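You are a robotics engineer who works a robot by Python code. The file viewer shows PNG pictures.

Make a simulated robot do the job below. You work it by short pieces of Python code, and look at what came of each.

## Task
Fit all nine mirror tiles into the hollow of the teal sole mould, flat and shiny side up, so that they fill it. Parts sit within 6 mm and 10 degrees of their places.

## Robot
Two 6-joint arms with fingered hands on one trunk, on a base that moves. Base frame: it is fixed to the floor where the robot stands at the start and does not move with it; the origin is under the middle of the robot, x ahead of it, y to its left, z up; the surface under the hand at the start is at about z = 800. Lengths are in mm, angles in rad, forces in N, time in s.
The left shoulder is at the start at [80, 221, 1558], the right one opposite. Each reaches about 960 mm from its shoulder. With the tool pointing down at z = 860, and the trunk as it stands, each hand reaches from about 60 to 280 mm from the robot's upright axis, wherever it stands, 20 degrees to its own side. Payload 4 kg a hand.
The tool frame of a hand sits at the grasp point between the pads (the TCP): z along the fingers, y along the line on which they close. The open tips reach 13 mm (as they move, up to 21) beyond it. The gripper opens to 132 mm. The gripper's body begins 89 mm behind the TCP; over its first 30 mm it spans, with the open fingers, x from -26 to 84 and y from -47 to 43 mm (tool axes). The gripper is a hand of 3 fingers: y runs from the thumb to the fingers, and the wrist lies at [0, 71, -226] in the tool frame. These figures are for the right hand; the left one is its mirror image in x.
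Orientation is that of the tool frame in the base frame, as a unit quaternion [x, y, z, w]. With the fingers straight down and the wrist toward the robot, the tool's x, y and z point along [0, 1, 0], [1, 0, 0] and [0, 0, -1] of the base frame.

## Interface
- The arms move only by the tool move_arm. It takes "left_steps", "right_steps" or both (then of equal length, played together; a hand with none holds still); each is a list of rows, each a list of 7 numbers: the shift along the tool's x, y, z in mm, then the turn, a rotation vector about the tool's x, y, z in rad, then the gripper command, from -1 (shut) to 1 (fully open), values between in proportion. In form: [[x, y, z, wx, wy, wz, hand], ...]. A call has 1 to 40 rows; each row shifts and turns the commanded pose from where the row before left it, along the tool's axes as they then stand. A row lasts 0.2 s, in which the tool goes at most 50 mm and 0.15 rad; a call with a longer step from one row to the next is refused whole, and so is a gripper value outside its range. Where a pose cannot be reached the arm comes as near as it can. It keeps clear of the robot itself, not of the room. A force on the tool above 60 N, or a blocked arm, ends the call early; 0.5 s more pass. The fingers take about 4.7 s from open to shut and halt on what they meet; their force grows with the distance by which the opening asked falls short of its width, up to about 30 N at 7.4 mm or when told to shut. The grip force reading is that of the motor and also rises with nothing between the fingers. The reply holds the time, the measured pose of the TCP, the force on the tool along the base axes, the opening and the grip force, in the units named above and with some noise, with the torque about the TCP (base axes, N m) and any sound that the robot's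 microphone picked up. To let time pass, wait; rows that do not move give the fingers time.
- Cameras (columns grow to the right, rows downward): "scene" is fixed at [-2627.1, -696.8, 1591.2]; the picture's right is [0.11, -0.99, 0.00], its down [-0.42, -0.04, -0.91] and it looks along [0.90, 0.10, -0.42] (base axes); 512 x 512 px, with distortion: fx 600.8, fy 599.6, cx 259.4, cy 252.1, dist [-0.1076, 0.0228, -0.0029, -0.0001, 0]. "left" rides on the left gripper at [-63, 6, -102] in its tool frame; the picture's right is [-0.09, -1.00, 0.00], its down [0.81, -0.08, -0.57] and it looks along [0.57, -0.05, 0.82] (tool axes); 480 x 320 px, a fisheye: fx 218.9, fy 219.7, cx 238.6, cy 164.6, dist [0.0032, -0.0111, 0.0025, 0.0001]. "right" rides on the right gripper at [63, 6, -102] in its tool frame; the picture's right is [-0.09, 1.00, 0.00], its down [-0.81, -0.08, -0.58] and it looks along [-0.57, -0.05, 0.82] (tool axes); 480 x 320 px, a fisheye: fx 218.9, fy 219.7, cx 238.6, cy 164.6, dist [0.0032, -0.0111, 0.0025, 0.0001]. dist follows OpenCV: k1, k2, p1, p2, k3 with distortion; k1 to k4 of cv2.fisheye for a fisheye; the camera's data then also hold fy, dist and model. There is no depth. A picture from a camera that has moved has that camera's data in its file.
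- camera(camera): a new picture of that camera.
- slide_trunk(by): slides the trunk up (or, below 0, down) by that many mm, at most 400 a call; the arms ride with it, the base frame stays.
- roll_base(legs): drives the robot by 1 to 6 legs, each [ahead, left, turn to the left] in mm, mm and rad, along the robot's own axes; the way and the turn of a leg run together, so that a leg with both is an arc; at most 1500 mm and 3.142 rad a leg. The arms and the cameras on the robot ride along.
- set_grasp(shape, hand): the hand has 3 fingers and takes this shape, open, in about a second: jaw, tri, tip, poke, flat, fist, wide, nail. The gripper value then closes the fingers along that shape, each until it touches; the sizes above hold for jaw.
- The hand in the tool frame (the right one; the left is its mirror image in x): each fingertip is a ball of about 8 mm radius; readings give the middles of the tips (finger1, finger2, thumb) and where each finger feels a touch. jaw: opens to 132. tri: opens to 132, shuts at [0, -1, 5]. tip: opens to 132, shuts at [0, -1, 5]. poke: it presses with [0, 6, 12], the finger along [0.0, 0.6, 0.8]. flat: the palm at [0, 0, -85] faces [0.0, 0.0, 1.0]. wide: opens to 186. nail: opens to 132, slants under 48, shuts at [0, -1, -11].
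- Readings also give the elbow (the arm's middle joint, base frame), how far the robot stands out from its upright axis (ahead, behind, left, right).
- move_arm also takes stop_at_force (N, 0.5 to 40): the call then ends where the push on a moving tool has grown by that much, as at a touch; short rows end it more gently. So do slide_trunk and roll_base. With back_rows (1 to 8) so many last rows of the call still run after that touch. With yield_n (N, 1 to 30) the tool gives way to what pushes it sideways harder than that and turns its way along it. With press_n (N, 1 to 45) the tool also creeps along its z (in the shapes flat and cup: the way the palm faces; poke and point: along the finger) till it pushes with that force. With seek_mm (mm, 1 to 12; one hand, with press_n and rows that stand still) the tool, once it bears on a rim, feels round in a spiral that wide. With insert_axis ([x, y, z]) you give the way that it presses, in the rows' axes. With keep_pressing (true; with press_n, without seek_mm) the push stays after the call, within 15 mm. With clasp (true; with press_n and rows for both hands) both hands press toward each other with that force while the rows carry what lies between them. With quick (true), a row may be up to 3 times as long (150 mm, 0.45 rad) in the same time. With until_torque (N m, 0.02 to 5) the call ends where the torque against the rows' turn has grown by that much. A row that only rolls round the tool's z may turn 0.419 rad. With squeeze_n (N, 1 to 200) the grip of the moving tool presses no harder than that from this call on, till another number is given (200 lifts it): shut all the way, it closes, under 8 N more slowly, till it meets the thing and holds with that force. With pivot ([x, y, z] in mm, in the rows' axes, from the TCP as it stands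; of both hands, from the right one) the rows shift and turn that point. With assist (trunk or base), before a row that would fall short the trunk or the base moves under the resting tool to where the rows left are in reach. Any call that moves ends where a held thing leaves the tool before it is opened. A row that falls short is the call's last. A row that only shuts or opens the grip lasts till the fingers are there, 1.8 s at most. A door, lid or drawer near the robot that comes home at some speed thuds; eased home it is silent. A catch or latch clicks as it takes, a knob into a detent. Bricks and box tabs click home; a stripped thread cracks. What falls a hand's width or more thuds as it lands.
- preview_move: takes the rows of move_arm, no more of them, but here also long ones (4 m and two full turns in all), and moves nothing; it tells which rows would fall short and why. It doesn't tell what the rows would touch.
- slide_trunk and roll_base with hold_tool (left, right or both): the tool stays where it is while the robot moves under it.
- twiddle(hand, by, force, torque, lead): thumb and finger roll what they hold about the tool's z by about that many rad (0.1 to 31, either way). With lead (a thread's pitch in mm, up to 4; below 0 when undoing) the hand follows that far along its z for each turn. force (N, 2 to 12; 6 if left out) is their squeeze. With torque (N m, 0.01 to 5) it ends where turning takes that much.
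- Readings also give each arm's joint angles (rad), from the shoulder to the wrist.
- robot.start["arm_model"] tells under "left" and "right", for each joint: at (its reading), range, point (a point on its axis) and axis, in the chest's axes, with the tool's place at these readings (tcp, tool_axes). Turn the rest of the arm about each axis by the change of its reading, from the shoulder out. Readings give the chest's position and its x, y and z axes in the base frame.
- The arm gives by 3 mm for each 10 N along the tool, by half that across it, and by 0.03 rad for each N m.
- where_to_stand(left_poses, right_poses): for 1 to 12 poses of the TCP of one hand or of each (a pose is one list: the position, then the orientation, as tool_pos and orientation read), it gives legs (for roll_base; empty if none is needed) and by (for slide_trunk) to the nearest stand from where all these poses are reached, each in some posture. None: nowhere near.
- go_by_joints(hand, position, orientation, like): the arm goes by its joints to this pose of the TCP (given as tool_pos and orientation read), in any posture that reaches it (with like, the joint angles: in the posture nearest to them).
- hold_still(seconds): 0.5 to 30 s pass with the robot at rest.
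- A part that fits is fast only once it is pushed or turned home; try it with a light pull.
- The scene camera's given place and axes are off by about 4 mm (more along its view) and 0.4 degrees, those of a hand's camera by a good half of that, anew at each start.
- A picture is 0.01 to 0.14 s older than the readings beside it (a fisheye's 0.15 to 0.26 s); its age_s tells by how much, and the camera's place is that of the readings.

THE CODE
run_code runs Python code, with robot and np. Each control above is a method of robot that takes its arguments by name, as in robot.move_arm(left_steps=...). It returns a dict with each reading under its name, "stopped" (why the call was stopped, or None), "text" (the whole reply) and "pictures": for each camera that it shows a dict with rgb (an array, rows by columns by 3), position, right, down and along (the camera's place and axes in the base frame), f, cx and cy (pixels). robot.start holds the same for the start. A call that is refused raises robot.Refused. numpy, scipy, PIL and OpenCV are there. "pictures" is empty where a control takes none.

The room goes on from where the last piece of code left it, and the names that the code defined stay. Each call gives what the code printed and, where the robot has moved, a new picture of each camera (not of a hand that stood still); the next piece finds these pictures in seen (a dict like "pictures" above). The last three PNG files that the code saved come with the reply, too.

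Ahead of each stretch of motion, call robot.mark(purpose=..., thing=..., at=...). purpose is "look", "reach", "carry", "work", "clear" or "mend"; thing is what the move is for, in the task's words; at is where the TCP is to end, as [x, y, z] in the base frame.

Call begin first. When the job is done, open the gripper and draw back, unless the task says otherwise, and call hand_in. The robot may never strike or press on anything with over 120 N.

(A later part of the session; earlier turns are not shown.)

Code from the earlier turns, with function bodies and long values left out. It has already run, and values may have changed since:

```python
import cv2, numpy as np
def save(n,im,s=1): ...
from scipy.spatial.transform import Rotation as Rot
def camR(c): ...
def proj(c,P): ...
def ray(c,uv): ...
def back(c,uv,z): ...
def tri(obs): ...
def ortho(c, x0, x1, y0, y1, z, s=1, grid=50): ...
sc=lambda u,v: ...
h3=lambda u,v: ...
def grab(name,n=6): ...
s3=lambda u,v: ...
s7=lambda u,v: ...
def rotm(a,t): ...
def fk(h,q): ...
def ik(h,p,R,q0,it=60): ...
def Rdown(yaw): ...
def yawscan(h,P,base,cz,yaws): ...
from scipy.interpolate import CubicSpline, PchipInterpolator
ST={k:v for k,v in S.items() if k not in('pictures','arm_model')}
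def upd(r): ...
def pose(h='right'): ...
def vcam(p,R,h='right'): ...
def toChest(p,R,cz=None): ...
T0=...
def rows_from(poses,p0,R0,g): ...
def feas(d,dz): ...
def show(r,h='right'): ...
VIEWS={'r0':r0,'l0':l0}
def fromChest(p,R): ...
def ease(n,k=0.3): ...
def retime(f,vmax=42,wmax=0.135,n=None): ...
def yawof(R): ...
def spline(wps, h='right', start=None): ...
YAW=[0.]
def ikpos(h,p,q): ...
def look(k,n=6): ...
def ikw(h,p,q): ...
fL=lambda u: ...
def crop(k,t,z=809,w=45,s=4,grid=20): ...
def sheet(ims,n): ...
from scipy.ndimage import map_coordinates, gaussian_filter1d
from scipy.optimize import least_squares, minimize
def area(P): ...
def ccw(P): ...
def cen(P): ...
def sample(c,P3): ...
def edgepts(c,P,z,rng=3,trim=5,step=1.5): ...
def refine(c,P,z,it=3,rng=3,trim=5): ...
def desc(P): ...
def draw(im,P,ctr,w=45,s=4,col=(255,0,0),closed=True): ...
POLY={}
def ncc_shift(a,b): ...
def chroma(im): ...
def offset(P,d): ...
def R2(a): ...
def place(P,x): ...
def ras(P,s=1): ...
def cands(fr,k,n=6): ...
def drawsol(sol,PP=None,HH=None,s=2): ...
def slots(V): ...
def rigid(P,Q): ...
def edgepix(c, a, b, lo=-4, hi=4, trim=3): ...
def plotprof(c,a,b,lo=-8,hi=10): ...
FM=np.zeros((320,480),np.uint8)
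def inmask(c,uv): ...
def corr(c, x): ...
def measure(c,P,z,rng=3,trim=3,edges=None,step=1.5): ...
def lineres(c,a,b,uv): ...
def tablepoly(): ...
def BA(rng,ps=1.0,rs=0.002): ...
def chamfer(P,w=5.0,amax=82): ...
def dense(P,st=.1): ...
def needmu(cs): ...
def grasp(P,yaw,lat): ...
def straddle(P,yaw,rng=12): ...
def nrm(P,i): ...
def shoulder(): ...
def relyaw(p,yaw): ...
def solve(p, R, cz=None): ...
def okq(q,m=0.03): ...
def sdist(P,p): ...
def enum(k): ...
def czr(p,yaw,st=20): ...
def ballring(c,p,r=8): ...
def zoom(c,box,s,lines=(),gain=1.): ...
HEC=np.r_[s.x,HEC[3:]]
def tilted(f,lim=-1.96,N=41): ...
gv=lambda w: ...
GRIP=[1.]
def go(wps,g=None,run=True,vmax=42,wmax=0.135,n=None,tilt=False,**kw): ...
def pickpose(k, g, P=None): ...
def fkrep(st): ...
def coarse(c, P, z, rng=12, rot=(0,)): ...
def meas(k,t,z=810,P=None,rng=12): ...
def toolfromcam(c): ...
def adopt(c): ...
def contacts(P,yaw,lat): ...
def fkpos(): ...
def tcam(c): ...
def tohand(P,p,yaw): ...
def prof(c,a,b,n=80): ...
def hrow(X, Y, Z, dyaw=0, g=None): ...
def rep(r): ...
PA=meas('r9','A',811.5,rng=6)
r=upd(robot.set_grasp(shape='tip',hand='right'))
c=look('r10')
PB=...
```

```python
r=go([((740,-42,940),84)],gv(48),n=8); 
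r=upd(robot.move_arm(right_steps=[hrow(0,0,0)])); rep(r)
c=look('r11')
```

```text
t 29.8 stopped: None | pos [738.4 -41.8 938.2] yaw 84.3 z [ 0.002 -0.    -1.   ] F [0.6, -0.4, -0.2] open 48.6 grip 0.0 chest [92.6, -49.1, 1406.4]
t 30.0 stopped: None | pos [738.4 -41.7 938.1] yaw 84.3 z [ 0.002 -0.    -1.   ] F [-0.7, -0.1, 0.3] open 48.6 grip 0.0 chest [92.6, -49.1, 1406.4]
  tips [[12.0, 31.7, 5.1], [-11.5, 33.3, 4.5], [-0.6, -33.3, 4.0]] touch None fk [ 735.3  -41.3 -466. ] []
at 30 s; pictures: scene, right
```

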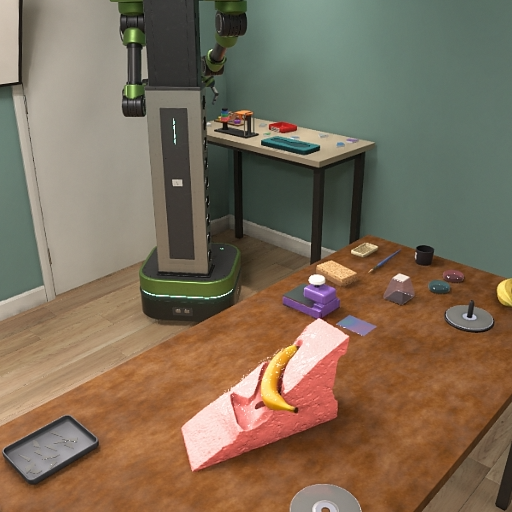

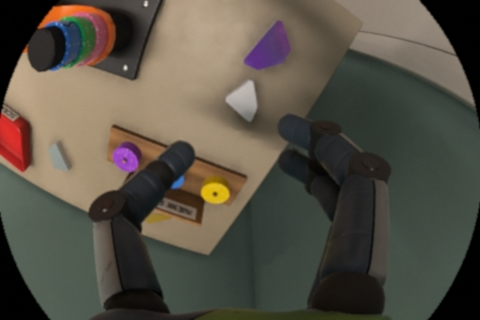

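```python
c=tcam(VIEWS['r11']); p,R=pose(); y0=yawof(R)
Ph=refine(c,coarse(c,tohand(PB,p,y0),811.5-p[2],8),811.5-p[2],rng=2,trim=4); PB=Ph@R2(np.radians(y0)).T+p[:2]+R[:2,2]*127; print(PB.round(1),desc(PB))
def lean(psi,th,a=np.array([12,47.5,1.]),dip=.02):
    a=a/np.linalg.norm(a); z=np.array([0,0,1.]); z=z-a*(a@z); z/=np.linalg.norm(z); B=np.c_[np.cross(a,z),a,z]
    Wd=Rdown(psi)@rotm([1,0,0],dip)@rotm([0,1,0],-np.radians(th)); return Wd@B.T
Mt=np.array([6,-.5,4.5])
CH=chamfer(PB,4.5,88); mc=(CH[2]+CH[3])/2; print(mc,nrm(CH,2)+180,nrm(PB,3))
psi=81.; A2=np.array([np.cos(np.radians(psi)),np.sin(np.radians(psi))]); n1=np.radians(nrm(CH,2)); tb=mc+9*np.array([np.cos(n1),np.sin(n1)])
s=next(s for s in np.arange(25,40,.1) if sdist(CH,mc+A2*s)>0); n2=np.radians(nrm(PB,3)); fb=mc+A2*s+8*np.array([np.cos(n2),np.sin(n2)]); print(s,tb,fb,np.linalg.norm(fb-tb),'com off',np.cross(A2,cen(CH)-mc))
psi=np.degrees(np.arctan2(*(fb-tb)[::-1])); RK=lean(psi,44); MK=np.r_[(tb+fb)/2,801.7+8.5]; PK=MK-RK@Mt
BODY={'th':(0,-33,4),'f1':(12,32,5),'f2':(-12,32,5),'thk':(0,-60,-20),'f1k':(12,55,-15),'f2k':(-12,55,-15),'cam1':(84,-12,-89),'cam2':(84,24,-89),'cam3':(90,6,-140),'b1':(-28,43,-89),'b2':(-28,-47,-89),'b3':(28,-47,-89),'box':(-48,20,-140),'wrist':(0,71,-226)}
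def body(p,R): print({k:(p+R@v).round().astype(int).tolist() for k,v in BODY.items()})
print(PK,RK.round(2)); body(PK,RK); q,e=ik('right',*toChest(PK,RK),ST['right_joint angles']); print(q.round(2),e,fromChest(fk('right',q)[2][3],np.eye(3))[0])
for yw in (188,200,215,230):
  for cz in (1460,1520,1560):
    RL=Rdown(yw)@rotm([0,1,0],np.radians(80)); PL=np.array([282,-598,825.5+22])
    q,e=ik('right',*toChest(PL,RL,cz),[1.4,0,0,.8,1.5,-1.2,1.0],200); print(yw,cz,q.round(2),round(e,3),fromChest(fk('right',q)[2][3],np.eye(3))[0].round())
  body(PL,RL)
```

```text
[[727.4 -22.4]
 [744.3 -58.2]
 [779.7 -34.3]
 [761.6 -22.8]] <64> 39.6 <81> 42.6 <67> 21.4 <148> 34.2  area 1028
[745.03052867 -55.6611216 ] 74.73136542850567 89.41235938421283
33.50000000000012 [742.66042383 -64.34343714] [750.35313192 -14.57398295] 50.36046393281625 com off -3.3830470776150388
[747.51250881 -40.55450805 817.5680209 ] [[-0.66  0.31  0.69]
 [ 0.34  0.94 -0.1 ]
 [-0.67  0.16 -0.72]]
{'th': [740, -72, 809], 'f1': [753, -7, 811], 'f2': [769, -15, 827], 'thk': [715, -95, 822], 'f1k': [746, 16, 829], 'f2k': [762, 8, 846], 'cam1': [627, -15, 823], 'cam2': [639, 19, 829], 'cam3': [594, 9, 859], 'b1': [718, -1, 908], 'b2': [690, -85, 893], 'b3': [653, -66, 855], 'box': [689, -24, 954], 'wrist': [614, 49, 992]}
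[-0.62  0.52  0.    0.84 -0.84 -1.56 -0.19] 0.0007061840529711737 [ 348.00703513 -140.62863029 1100.87973463]
188 1460 [ 1.47 -0.48  0.    1.45  1.99 -0.83 -0.59] 0.0 [ 154. -128. 1057.]
188 1520 [ 1.47 -0.35  0.    1.14  2.13 -0.92 -0.81] 0.0 [ 159. -174. 1042.]
188 1560 [ 1.47 -0.23  0.    0.85  2.23 -1.01 -0.97] 0.0 [ 164. -220. 1033.]
{'th': [315, -597, 847], 'f1': [251, -609, 858], 'f2': [251, -605, 835], 'thk': [339, -570, 851], 'f1k': [226, -593, 862], 'f2k': [225, -589, 838], 'cam1': [284, -524, 946], 'cam2': [248, -529, 946], 'cam3': [259, -478, 960], 'b1': [227, -512, 835], 'b2': [316, -500, 835], 'b3': [317, -509, 891], 'box': [242, -456, 825], 'wrist': [181, -387, 887]}
200 1460 [ 1.77 -0.42  0.    1.42  1.63 -1.23 -0.44] 0.0 [ 192. -151. 1049.]
200 1520 [ 1.77 -0.3   0.    1.1   1.69 -1.25 -0.65] 0.001 [ 183. -197. 1037.]
200 1560 [ 1.77 -0.17  0.    0.8   1.75 -1.28 -0.83] 0.0 [ 174. -245. 1031.]
{'th': [314, -590, 847], 'f1': [254, -616, 858], 'f2': [253, -612, 835], 'thk': [332, -559, 851], 'f1k': [226, -605, 862], 'f2k': [225, -601, 838], 'cam1': [268, -525, 946], 'cam2': [234, -538, 946], 'cam3': [235, -485, 960], 'b1': [210, -526, 835], 'b2': [295, -495, 835], 'b3': [298, -504, 891], 'box': [213, -467, 825], 'wrist': [139, -413, 887]}
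215 1460 [ 1.87 -0.3   0.    1.34  1.4  -1.6  -0.42] 0.109 [ 191. -196. 1038.]
215 1520 [ 1.87 -0.17  0.    1.    1.39 -1.57 -0.63] 0.11 [ 177. -243. 1031.]
215 1560 [ 1.87 -0.02  0.    0.65  1.4  -1.53 -0.83] 0.11 [ 160. -297. 1031.]
{'th': [311, -582, 847], 'f1': [260, -622, 858], 'f2': [257, -619, 835], 'thk': [320, -547, 851], 'f1k': [230, -619, 862], 'f2k': [227, -616, 838], 'cam1': [250, -531, 946], 'cam2': [220, -552, 946], 'cam3': [207, -501, 960], 'b1': [194, -547, 835], 'b2': [267, -495, 835], 'b3': [273, -503, 891], 'box': [182, -490, 825], 'wrist': [96, -456, 887]}
230 1460 [ 1.87 -0.16  0.    1.22  1.24 -1.86 -0.47] 0.168 [ 175. -248. 1031.]
230 1520 [ 1.87 -0.01  0.    0.84  1.18 -1.78 -0.7 ] 0.168 [ 159. -300. 1032.]
230 1560 [ 1.87  0.27  0.    0.21  1.14 -1.63 -1.02] 0.168 [ 129. -398. 1056.]
{'th': [306, -575, 847], 'f1': [267, -627, 858], 'f2': [264, -624, 835], 'thk': [305, -539, 851], 'f1k': [237, -632, 862], 'f2k': [234, -629, 838], 'cam1': [234, -542, 946], 'cam2': [211, -569, 946], 'cam3': [184, -524, 960], 'b1': [183, -571, 835], 'b2': [241, -503, 835], 'b3': [249, -509, 891], 'box': [157, -519, 825], 'wrist': [66, -509, 887]}
at 30 s; pictures: none, as the robot has not moved
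```

```python
def splineR(wps):
    p,R=pose(); Ps=np.array([p]+[w[0] for w in wps],float); Rs=Rot.from_matrix([R]+[w[1] for w in wps])
    X=np.c_[Ps,(Rs*Rs[-1].inv()).as_rotvec()]
    d=np.maximum(np.linalg.norm(np.diff(Ps,axis=0),axis=1)/42,(Rs[1:]*Rs[:-1].inv()).magnitude()/.135)+1e-3
    I=PchipInterpolator(np.r_[0,np.cumsum(d)]/d.sum(),X); Rl=Rs[-1].as_matrix()
    return lambda t:(I(t)[:3],Rot.from_rotvec(I(t)[3:]).as_matrix()@Rl)
def runf(f,g=None,vmax=42,wmax=.135,n=None,run=True,**kw):
    g=GRIP[0] if g is None else g; ps=retime(f,vmax,wmax,n); RR=rows_from(ps,*f(0),g)
    pv=robot.preview_move(right_steps=RR)['text']
    if not pv.startswith('every') or not run: print('NOT RUN',len(RR),pv); return ps
    r=upd(robot.move_arm(right_steps=RR,**kw)); GRIP[0]=g if not np.ndim(g) else g[-1]; rep(r); return r
r=runf(splineR([(PK+[0,0,45],RK),(PK+[0,0,14],RK)]),vmax=25,wmax=.11)
c=look('r12')
def wcam(c,p=None,R=None):
    if p is None: p,R=np.array(c['st']['right_tool_pos']),Rot.from_quat(c['st']['right_orientation']).as_matrix()
    d=corr(vcam(p,R),HEC); d['rgb']=c['rgb']; d['rgbf']=c['rgbf']; return d
def line3(c,P,z): D=dense(P,2); return proj(c,np.c_[D,np.full(len(D),z)])
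w=wcam(c); save('a.png',zoom(c,(140,60,340,210),6,[(line3(w,CH,811.5),(255,0,0)),(line3(w,CH,801.7),(255,255,0))],1.4)); print(pose()[0]-PK)
```

```text
t 33.2 stopped: None | pos [748.3 -40.7 830.7] yaw 71.7 z [ 0.688 -0.102 -0.718] F [0.2, -0.4, 0.2] open 48.6 grip 0.0 chest [91.6, -50.7, 1407.2]
  tips [[12.0, 31.7, 5.1], [-11.5, 33.3, 4.5], [-0.6, -33.3, 4.0]] touch None fk [ 744.9  -40.9 -574.6] []
[ 0.78749119 -0.14549195 13.1319791 ]
at 33 s; pictures: scene, right, a.png
```

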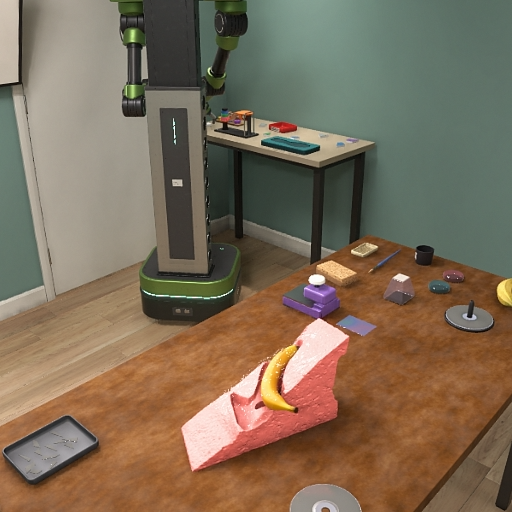

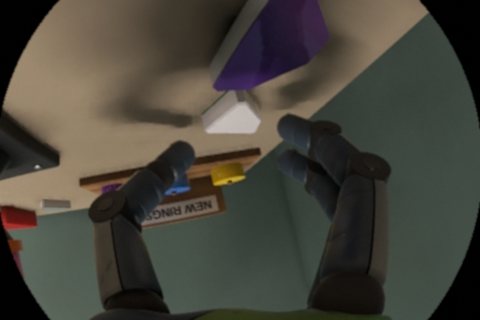

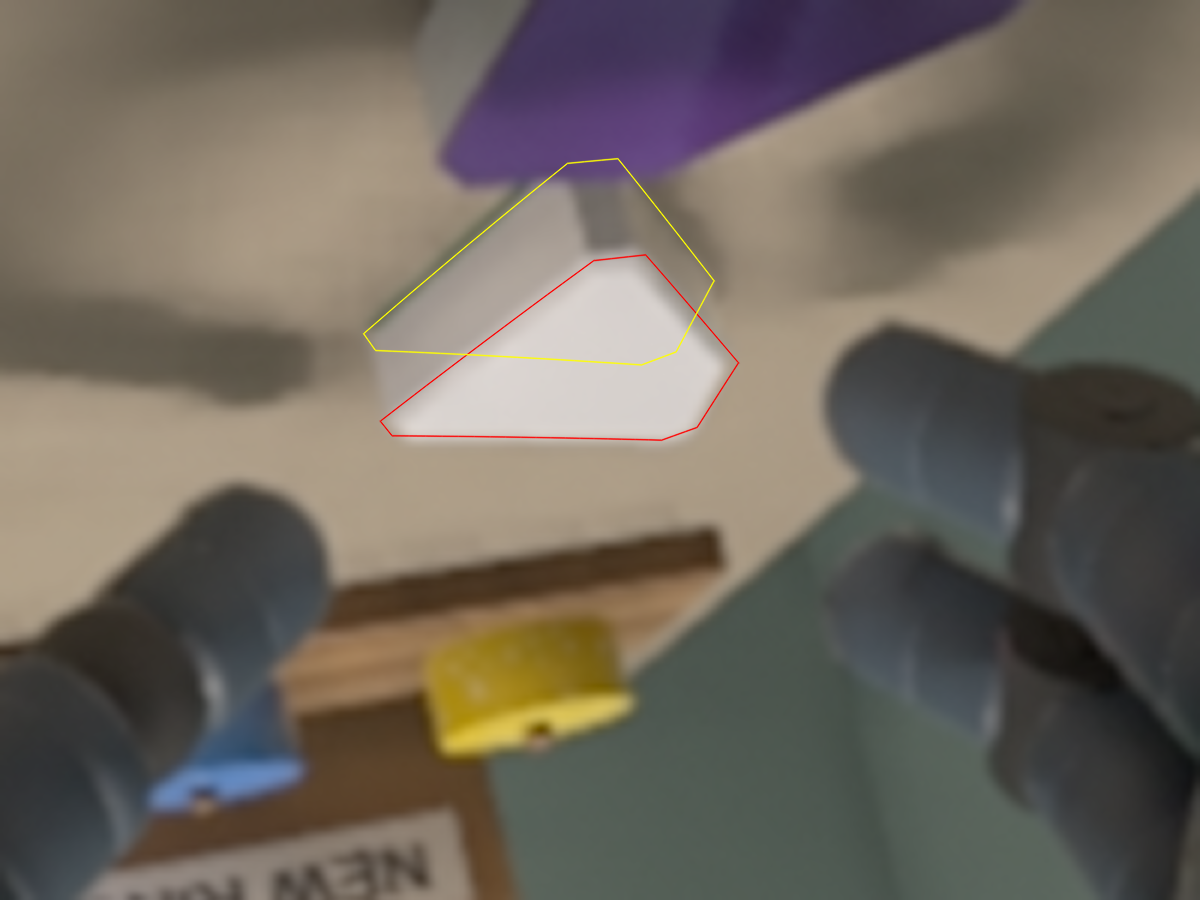

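```python
def wrow(d,rv=(0,0,0),g=None):
    R=pose()[1]; return [*map(float,R.T@np.array(d,float)),*map(float,R.T@np.array(rv,float)),GRIP[0] if g is None else g]
GRIP[0]=gv(39)
r=upd(robot.move_arm(right_steps=[wrow([-.3,-.1,-3])]*3+[wrow([0,0,-.7])]*12,stop_at_force=2.5)); rep(r); print(pose()[0]-PK)
c=look('r13'); w=wcam(c); save('a.png',zoom(c,(140,60,340,210),6,[(line3(w,CH,811.5),(255,0,0))],1.4))
```

```text
t 36.2 stopped: stopped in row 13 (right hand): the force on the tool changed by as much as was asked; the commanded pose now lies on the row's line, as far along as the tool got | pos [746.9 -42.3 818.3] yaw 71.7 z [ 0.688 -0.102 -0.718] F [-0.3, -1.1, 0.9] open 39.1 grip 0.0 chest [91.7, -50.6, 1407.1]
  tips [[11.6, 26.6, 4.9], [-11.5, 26.8, 5.1], [-0.6, -28.6, 3.9]] touch [None, None, [5.1, -31.7, 14.2]] fk [ 744.9  -41.2 -586. ] []
[-0.61250881 -1.74549195  0.7319791 ]
at 36 s; pictures: scene, right, a.png
```

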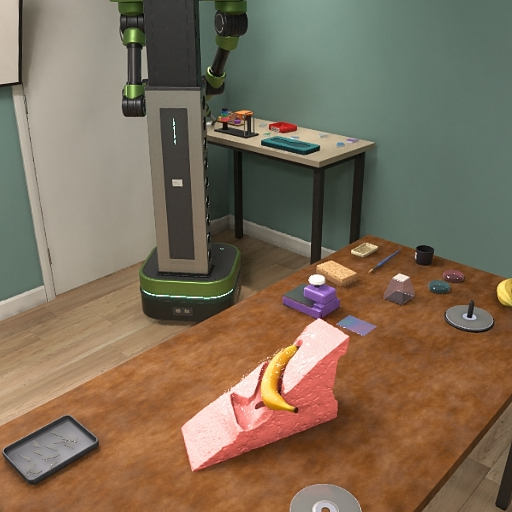

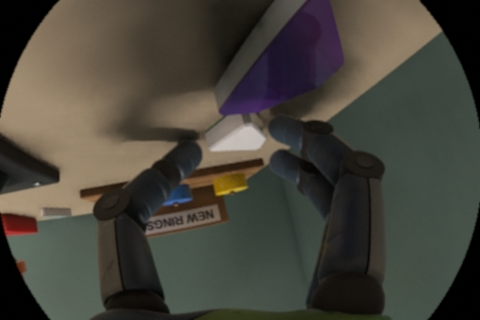

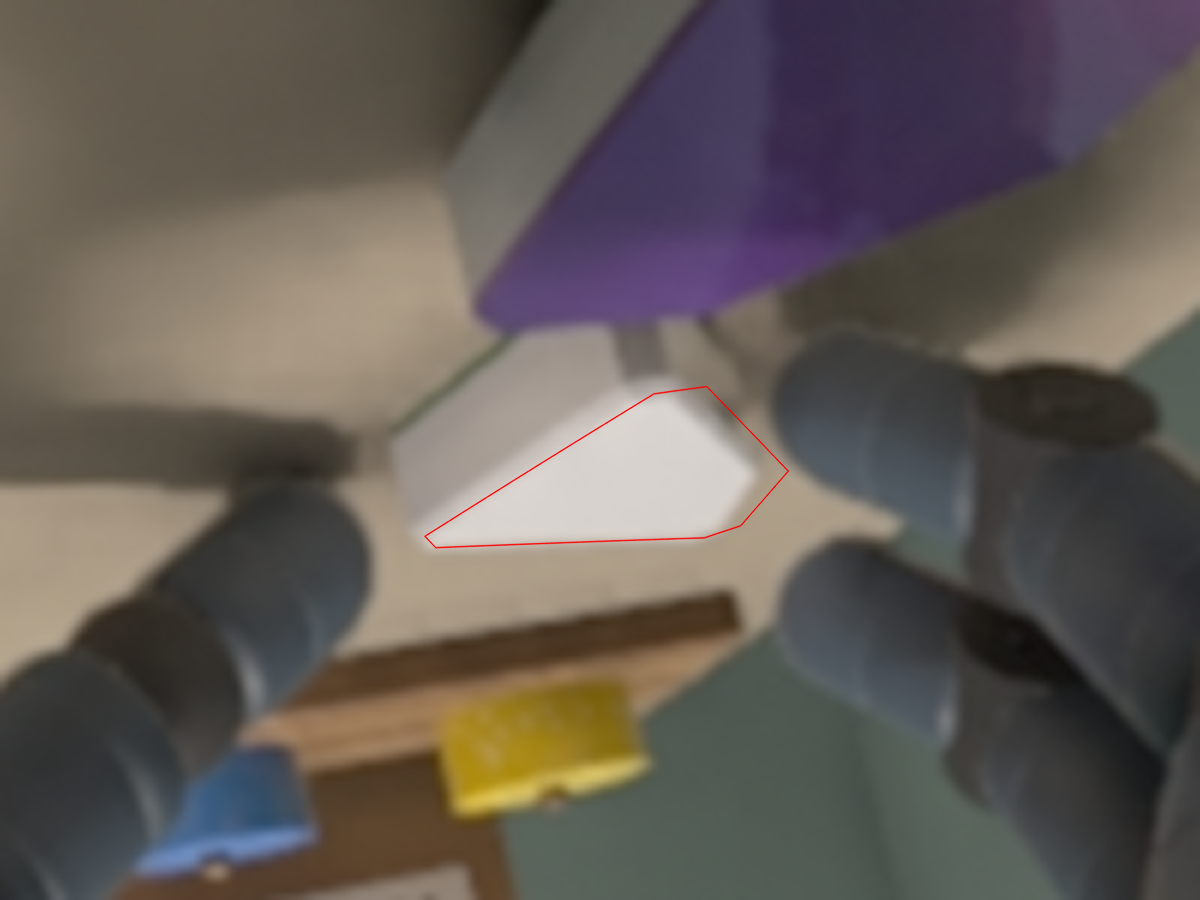

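```python
def fit3(c,P,z,edges=None,it=3,rng=4,free=(1,1,1,1,0,0),trim=4,verbose=True):
    # rigid fit of a flat outline; returns x = dx,dy,dz,turn
    x=np.zeros(4); c0=cen(P)
    mk=lambda x:((P-c0)@R2(x[3]).T+c0+x[:2],z+x[2])
    for _ in range(it):
        M=[(i,imedge(c,*[np.r_[mk(x)[0][j%len(P)],mk(x)[1]] for j in (i,i+1)],rng,trim)) for i in (edges or range(len(P)))]
        def f(x):
            Q,zz=mk(x); return np.concatenate([lineres(c,np.r_[Q[i],zz],np.r_[Q[(i+1)%len(P)],zz],uv) for i,uv in M if len(uv)]+[x*[.02,.02,.02,1]])
        s=least_squares(f,x,loss='soft_l1',f_scale=.3); x=s.x; rng=2
    if verbose: print('fit',x.round(2),'rms',np.sqrt(np.mean(s.fun**2)).round(2))
    return mk(x)
def imedge(c,a,b,rng=3,trim=4,mask=None):
    L=np.linalg.norm(proj(c,b)-proj(c,a)); Lm=np.linalg.norm(b-a); tr=min(.3,trim/Lm); t=np.linspace(tr,1-tr,max(3,int(L*(1-2*tr)/1.5)))
    uv=proj(c,a+t[:,None]*(b-a)); T=proj(c,a+(t[:,None]+.01)*(b-a))-uv; T/=np.linalg.norm(T,axis=1)[:,None]; N=np.c_[-T[:,1],T[:,0]]
    m=FM if mask is None else mask; ok=m[np.clip(uv[:,1].round().astype(int),0,319),np.clip(uv[:,0].round().astype(int),0,479)]>0; uv=uv[ok];N=N[ok]
    if len(uv)<3: return uv[:0]
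    o=np.arange(-rng-3,rng+3.01,.1); X=uv[:,None]+o[None,:,None]*N[:,None]; im=c['rgbf']
    V=np.stack([map_coordinates(im[...,i],[X[...,1],X[...,0]],order=1,mode='nearest') for i in range(3)],-1)
    G=gaussian_filter1d(V,6,axis=1,order=1); Gm=G.mean(0); j0=np.argmax(np.linalg.norm(Gm,axis=1)*np.exp(-(o/rng)**2/2)*(abs(o)<=rng))
    g=G@(Gm[j0]/np.linalg.norm(Gm[j0]))*(abs(o-o[j0])<2.2); w=np.maximum(g-.5*g.max(1,keepdims=True),0); d=(w*o).sum(1)/np.maximum(w.sum(1),1e-9)
    return (uv+d[:,None]*N)[g.max(1)>.15]
Q,zz=fit3(w,PB+[0,-1.7],811.3,rng=3); p,R=pose()
print('top',zz,[(p+R@t).round(1) for t in ST['right_fingertips']],(p+R@r['right_touch'][2]).round(1)); print(chamfer(Q,4.5,88).round(1))
save('a.png',zoom(c,(150,90,320,190),8,[(line3(w,chamfer(Q,4.5,88),zz),(255,0,0)),(line3(w,chamfer(Q,4.5,88),zz-10),(255,255,0))]+[(ballring(w,p+R@t,rr),(0,255,0)) for t,rr in zip(ST['right_fingertips'],(8,8,9))],1.4))
```

```text
fit [-1.34 -0.94 -0.21  0.02] rms 0.37
top 811.0925923204758 [array([750.9, -14. , 811.3]), array([766.2, -21.6, 826.8]), array([741.1, -69.7, 811.2])] [743.5 -71.7 799.5]
[[730.  -25.5]
 [727.7 -29.3]
 [741.9 -57.9]
 [746.2 -59. ]
 [774.9 -38.8]
 [774.8 -34.3]
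 [760.  -25.2]]
at 36 s; pictures: a.png
```

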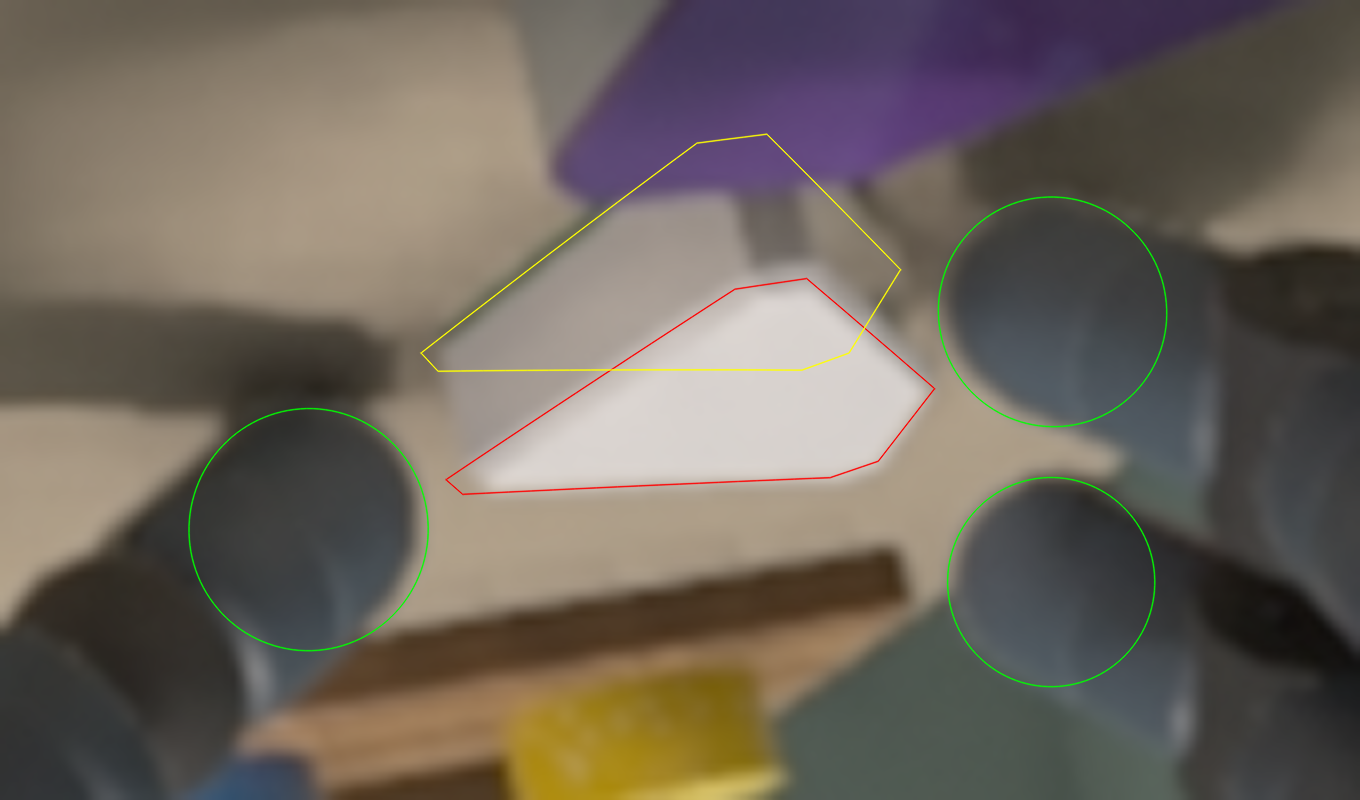

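```python
r=upd(robot.move_arm(right_steps=[wrow([0,0,-.7],[-.007,.001,0])]*2+[wrow([0,0,0],g=gv(24))]*2,squeeze_n=6)); GRIP[0]=gv(24); rep(r)
c1=look('r14')
r=upd(robot.move_arm(right_steps=[wrow([0,0,3]),wrow([0,0,5]),wrow([0,0,4])])); rep(r)
c2=look('r15')
save('a.png',np.vstack([zoom(c,(150,95,320,185),6,[],1.4) for c in (c1,c2)]))
```

```text
t 37.7 stopped: None | pos [746.8 -40.8 819. ] yaw 71.7 z [ 0.687 -0.109 -0.718] F [-0.8, -0.1, 1.0] open 26.7 grip 5.1 chest [91.6, -50.6, 1407.2]
  tips [[12.4, 22.4, 5.5], [-11.3, 17.8, 4.4], [-1.1, -21.9, 4.4]] touch [[9.4, 17.1, 6.4], None, [0.0, -15.3, 6.1]] fk [ 744.3  -39.3 -586. ] []
t 38.8 stopped: stopped in row 3 (right hand): the held thing left the tool; the commanded pose is now the measured one | pos [746.  -41.1 829.9] yaw 71.6 z [ 0.688 -0.11  -0.717] F [0.1, 0.3, 0.0] open 23.1 grip 0.0 chest [91.6, -50.7, 1407.2]
  tips [[12.4, 19.3, 5.2], [-11.7, 19.4, 4.6], [0.4, -20.3, 4.0]] touch None fk [ 743.5  -40.1 -575.2] []
at 39 s; pictures: scene, right, a.png
```

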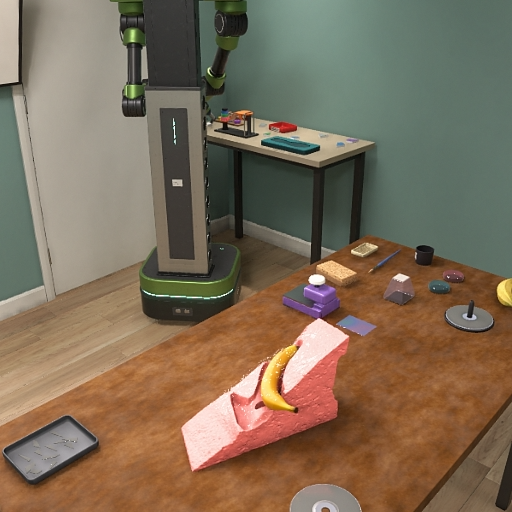

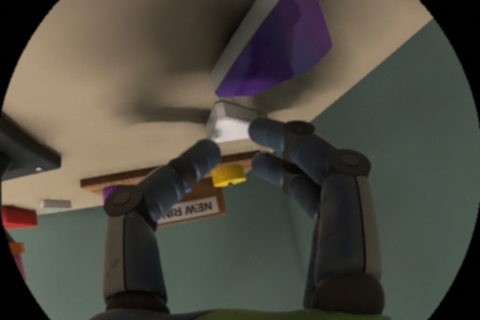

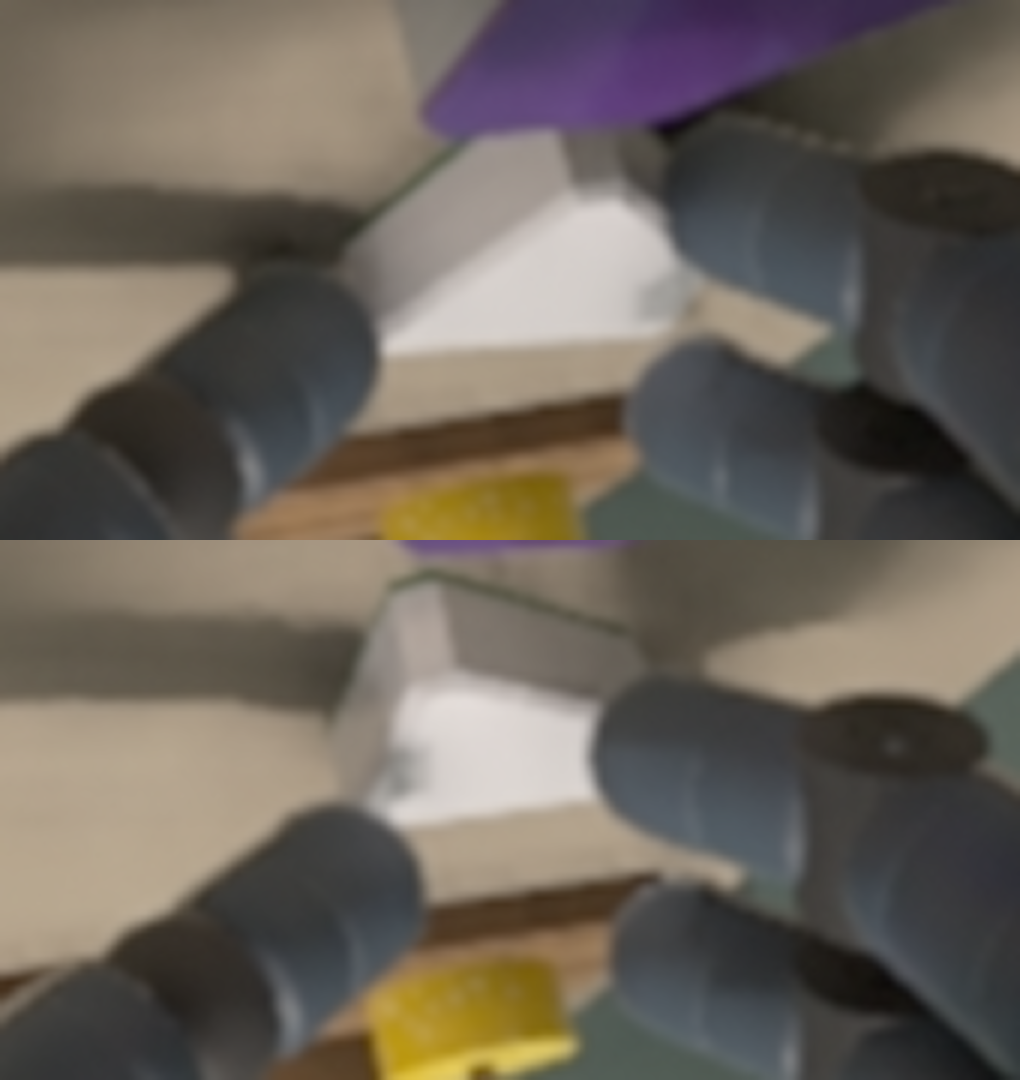

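```python
p,R=pose()
r=runf(splineR([(p+[0,0,14],R@Rot.from_rotvec(.15*Rot.from_matrix(R.T@Rdown(100)).as_rotvec()).as_matrix()),((745,-45,900),Rdown(100))]),vmax=25,wmax=.11); YAW[0]=100
if isinstance(r,dict):
    r=upd(robot.set_grasp(shape='nail',hand='right')); GRIP[0]=1.; rep(r)
    c=look('r16'); save('a.png',ortho(wcam(c),680,820,-110,30,811.5,7,10))
```

```text
t 41.4 stopped: None | pos [744.4 -44.4 897.9] yaw 100.1 z [-0.     0.004 -1.   ] F [-0.9, 0.7, 0.6] open 24.1 grip 0.1 chest [92.5, -49.1, 1407.1]
  tips [[12.1, 20.2, 5.6], [-11.7, 19.4, 4.6], [-0.1, -21.1, 3.6]] touch None fk [ 741.8  -43.2 -505.7] []
t 42.3 stopped: None | pos [744.4 -44.5 898.1] yaw 100.1 z [ 0.002  0.004 -1.   ] F [0.6, 2.2, -0.8] open 128.7 grip 0.0 chest [92.4, -49.1, 1407.2]
  tips [[12.7, 69.2, 6.8], [-11.7, 66.9, 7.4], [0.4, -69.1, 5.2]] touch None fk [ 741.8  -43.1 -505.4] []
at 42 s; pictures: scene, right, a.png
```

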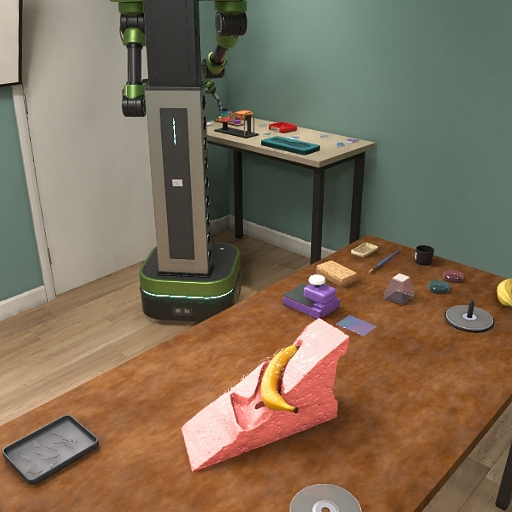

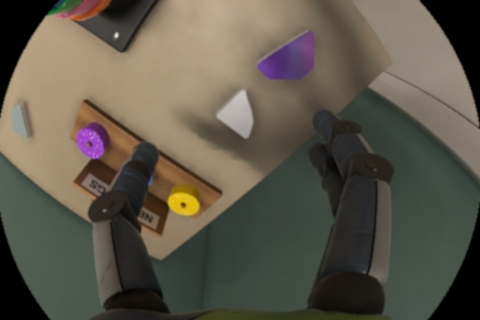

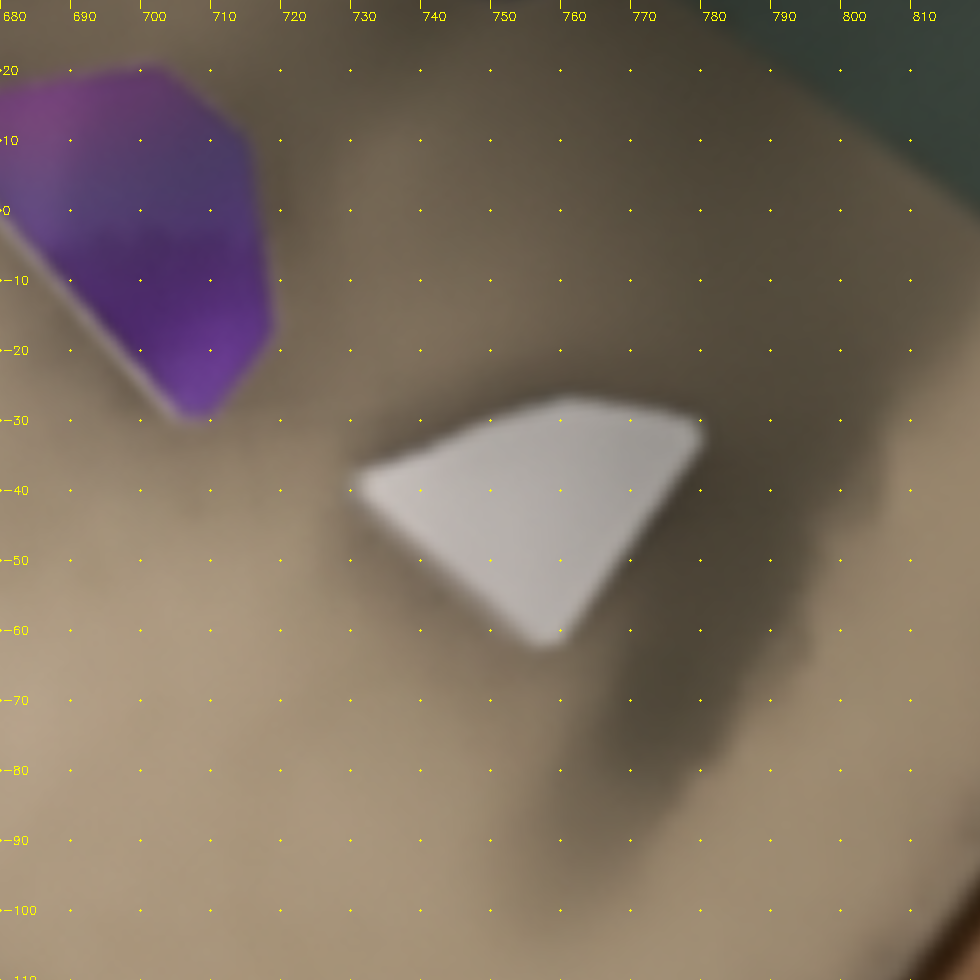

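```python
w=wcam(VIEWS['r16']); PB=refine(w,coarse(w,ccw([(727,-39),(758,-65),(783,-29.5),(760,-26)]),811.5,4),811.5,rng=2,trim=4); print(PB.round(1),desc(PB))
r=go([((752,-44,890),100)],gv(42),n=9)
r=upd(robot.move_arm(right_steps=[hrow(0,0,0)])); rep(r)
c=look('r17'); save('a.png',zoom(c,(90,70,390,250),4,[],1.6))
sc1=grab('scene',6); save('b.png',sc1['rgb'][70:140,190:270],12)
```

```text
[[728.9 -39.1]
 [758.7 -63.7]
 [782.4 -30.2]
 [759.3 -26.3]] <62> 38.6 <86> 41.1 <64> 23.4 <148> 33.0  area 998
t 45.6 stopped: None | pos [752.2 -44.  891.4] yaw 100.1 z [-0.002  0.002 -1.   ] F [0.4, -0.6, -0.8] open 41.9 grip 0.1 chest [92.4, -49.1, 1407.2]
t 45.8 stopped: None | pos [752.3 -44.  891.2] yaw 100.1 z [-0.002  0.002 -1.   ] F [-0.6, 0.8, -0.1] open 41.9 grip 0.1 chest [92.4, -49.1, 1407.1]
  tips [[11.9, 29.3, -10.3], [-12.4, 28.6, -11.2], [0.1, -30.1, -12.2]] touch None fk [ 750.4  -44.2 -512.3] []
at 46 s; pictures: scene, right, a.png, b.png
```

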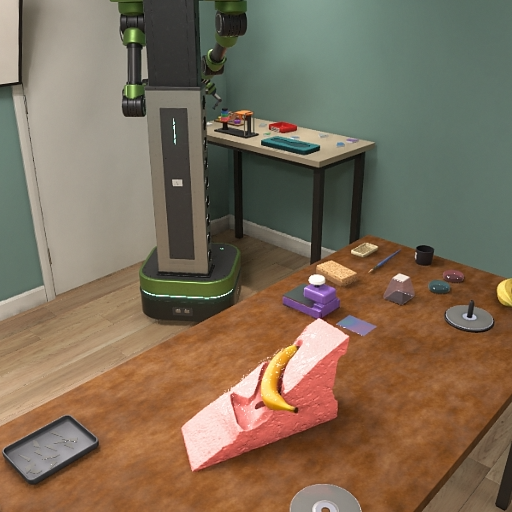

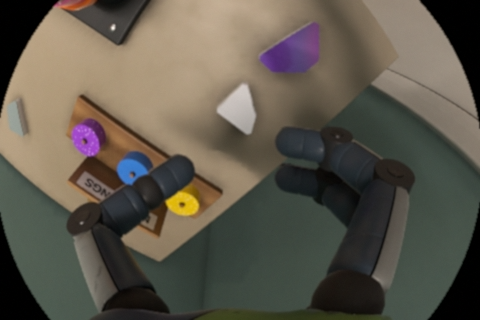

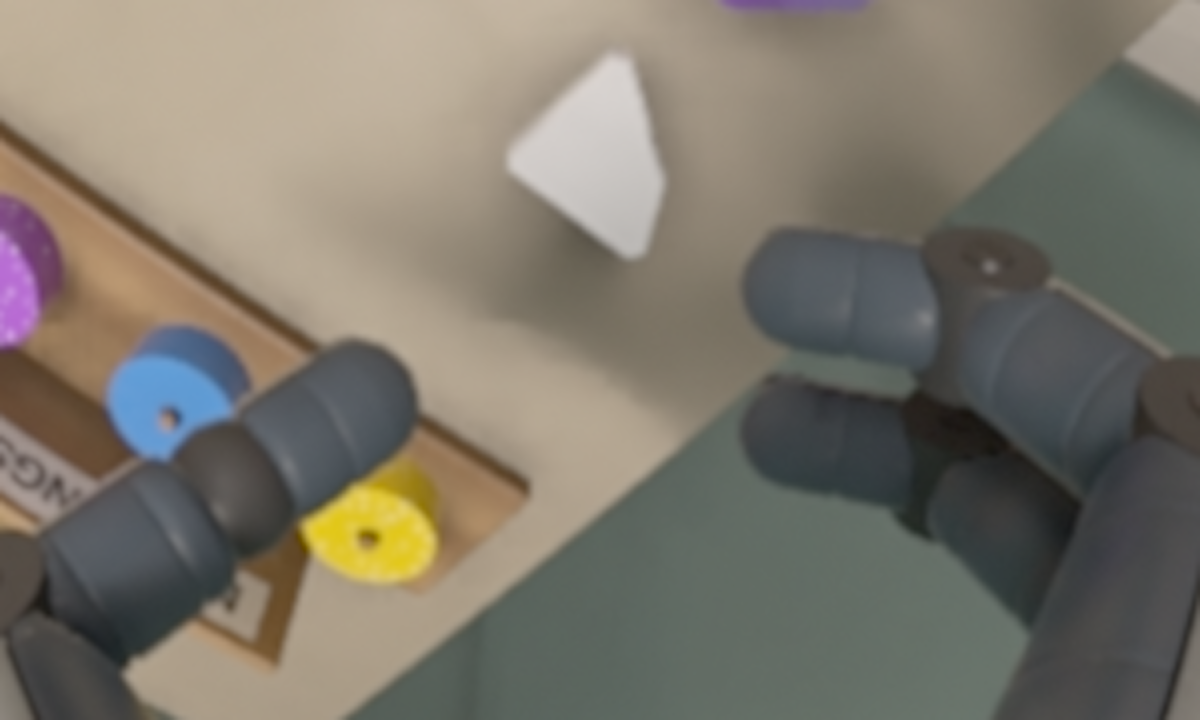

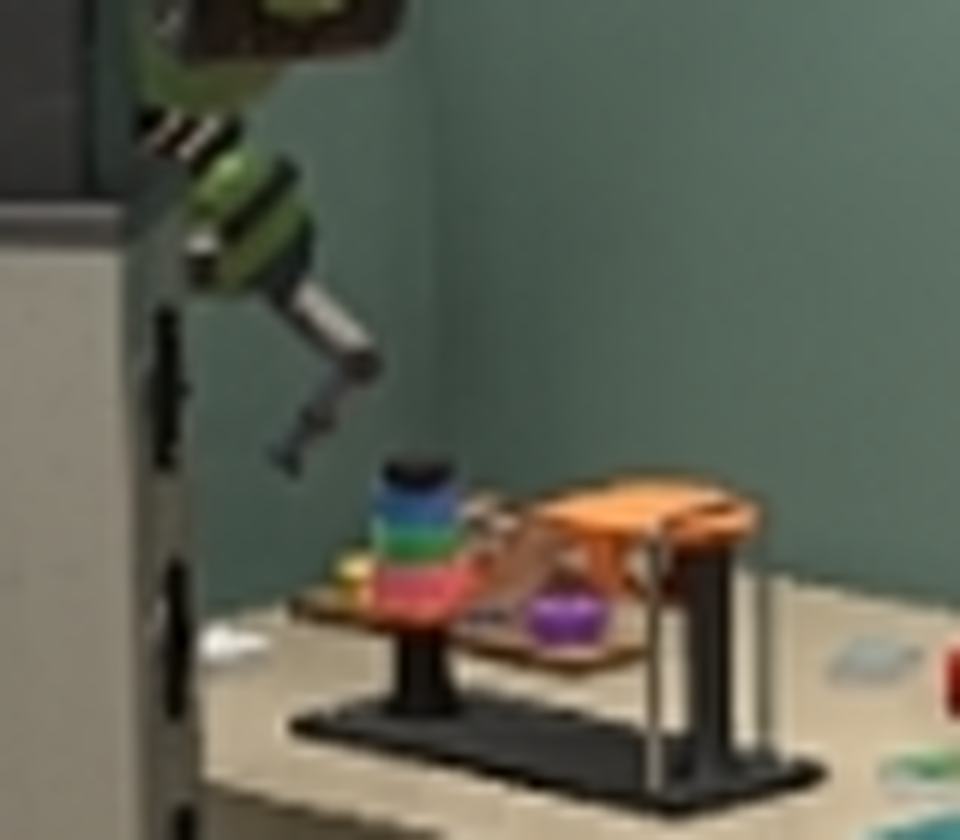

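```python
ct2=corr(vcam([0,0,0],np.eye(3)),HEC); ims=[]
for k in ('r2','r10','r11','r12','r14','r17'):
    tips=VIEWS[k]['st']['right_fingertips']
    for j,rr in ((2,8.5),(0,7.5)):
        u,v=proj(ct2,np.array(tips[j])).round().astype(int); ims.append(zoom(VIEWS[k],(u-25,v-25,u+25,v+25),7,[],2.0))
save('a.png',sheet(ims,4))
```

```text
at 46 s; pictures: a.png
```

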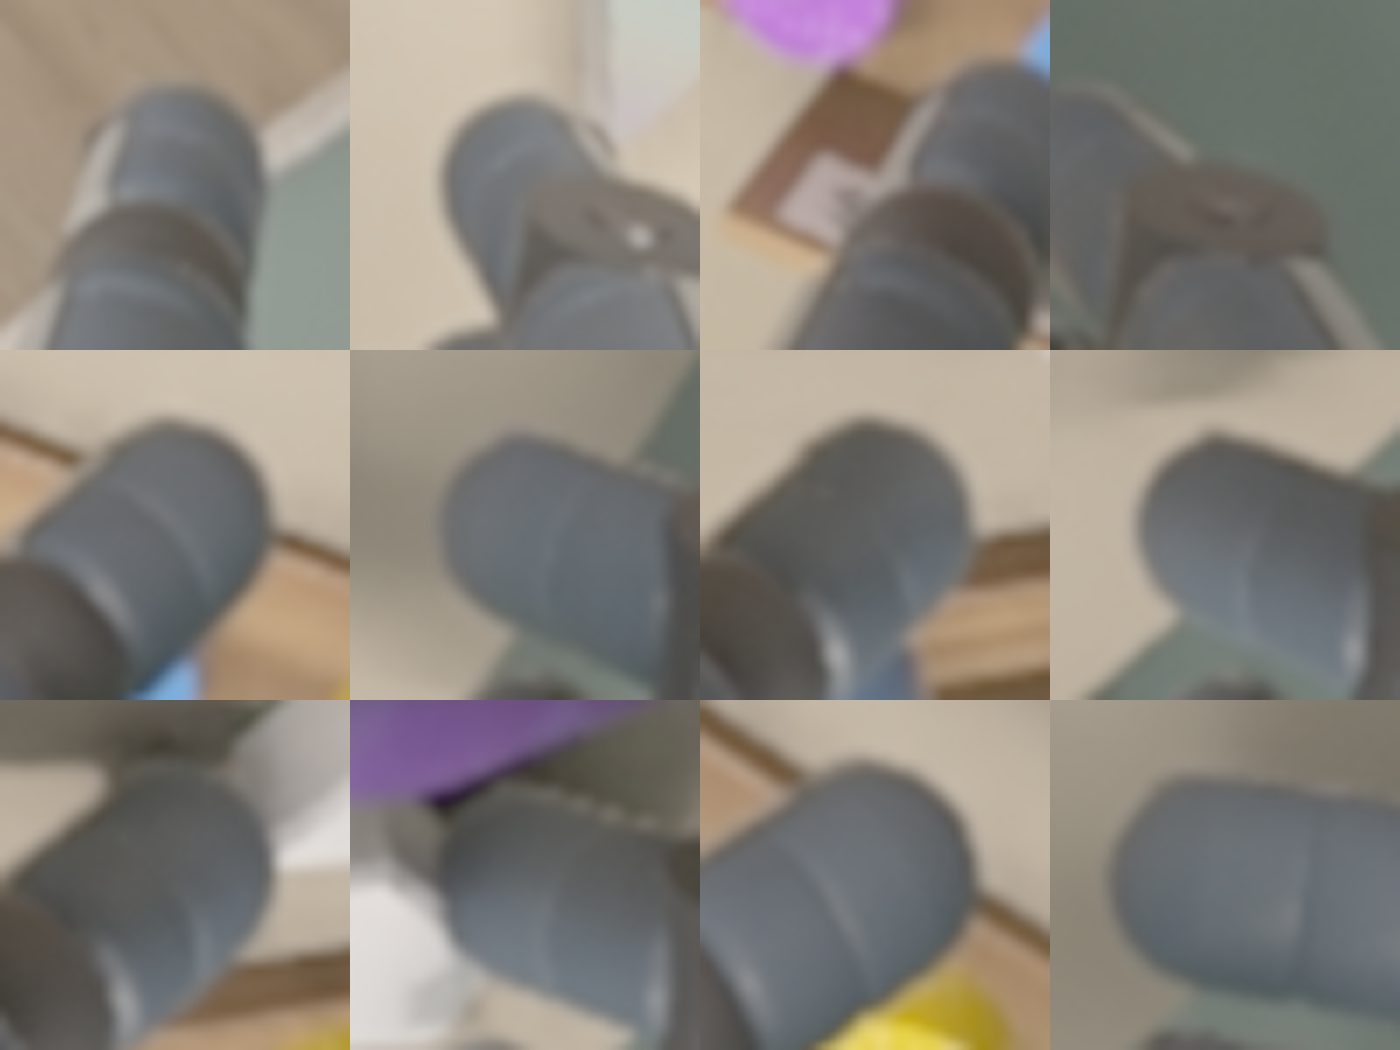

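```python
w=wcam(VIEWS['r17']); PB=refine(w,coarse(w,PB,811.5,4),811.5,rng=2,trim=4); CH=chamfer(PB,5,88); n1=np.radians(nrm(CH,2)); tb=(CH[2]+CH[3])/2+8.7*np.array([np.cos(n1),np.sin(n1)])
for y in (88,90,92,94,96,98):
    g=straddle(PB,y); print(y,g['tcp'].round(1),round(g['w'],1),g['mu'],(g['balls'][2]-tb).round(1))
g=min([straddle(PB,y) for y in np.arange(88,99,1.)],key=lambda g:np.linalg.norm(g['balls'][2]-tb)); print(g)
r=go([((*g['tcp'],845),g['yaw']),((*g['tcp'],817),g['yaw'])],vmax=20)
c=look('r18'); w=wcam(c); Q,zz=fit3(w,coarse(w,PB,811.5,4),811.5,rng=2); print(straddle(Q,g['yaw'])['tcp']-pose()[0][:2],zz-pose()[0][2],fkpos())
save('a.png',zoom(c,(150,80,330,210),6,[(line3(w,Q,zz),(255,0,0))],1.4))
```

```text
88 [766.  -43.1] 31.6 0.9609375 [6.7 1.9]
90 [765.2 -43.2] 31.4 0.8828125 [6.7 1.9]
92 [764.3 -43.3] 31.3 0.78125 [6.7 1.9]
94 [763.5 -43.4] 31.2 0.7109375 [6.7 1.9]
96 [762.6 -43.5] 31.2 0.625 [6.6 1.8]
98 [761.8 -43.6] 31.2 0.5703125 [6.7 1.9]
{'tcp': array([762.58057222, -43.5189143 ]), 'w': np.float64(31.181018295224902), 'dif': np.float64(-0.019850174022586486), 'mu': 0.625, 'balls': [array([748.53208806, -21.78775112]), array([771.80182551, -19.32204364]), array([765.09871612, -67.47745312])], 'yaw': np.float64(96.0), 'lat': np.float64(-6.200000000000021)}
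NOT RUN 6 right hand would fall short: row 3, 4, 5 (row 3: the arm is stretched; short by 16.0 mm and 0.017 rad; the last pose is in reach with the trunk moved by -100.0 mm; with assist the robot looks for a place from which the rows are in reach)
right fingertips at the last pose, as now bent (base frame): [[749.0, -16.0, 827.0], [773.0, -13.0, 828.0], [767.0, -73.0, 830.0]]
[754. -44. 886.] 99 -1.0 (array([-0.47,  0.87,  0.  ,  0.56, -0.66, -1.66, -1.25]), array([ 446., -126., 1196.]))
[758. -44. 873.] 98 -1.0 None
[762. -44. 855.] 96 -1.0 None
[763. -44. 836.] 96 -1.0 None
[763. -44. 823.] 96 -1.0 None
[763. -44. 817.] 96 -1.0 None
fit [-0.05 -0.02  0.03  0.  ] rms 0.17
[10.32915402  0.50081045] -79.6710706903001 [ 750.4  -44.2 -512.3]
at 46 s; pictures: scene, a.png
```

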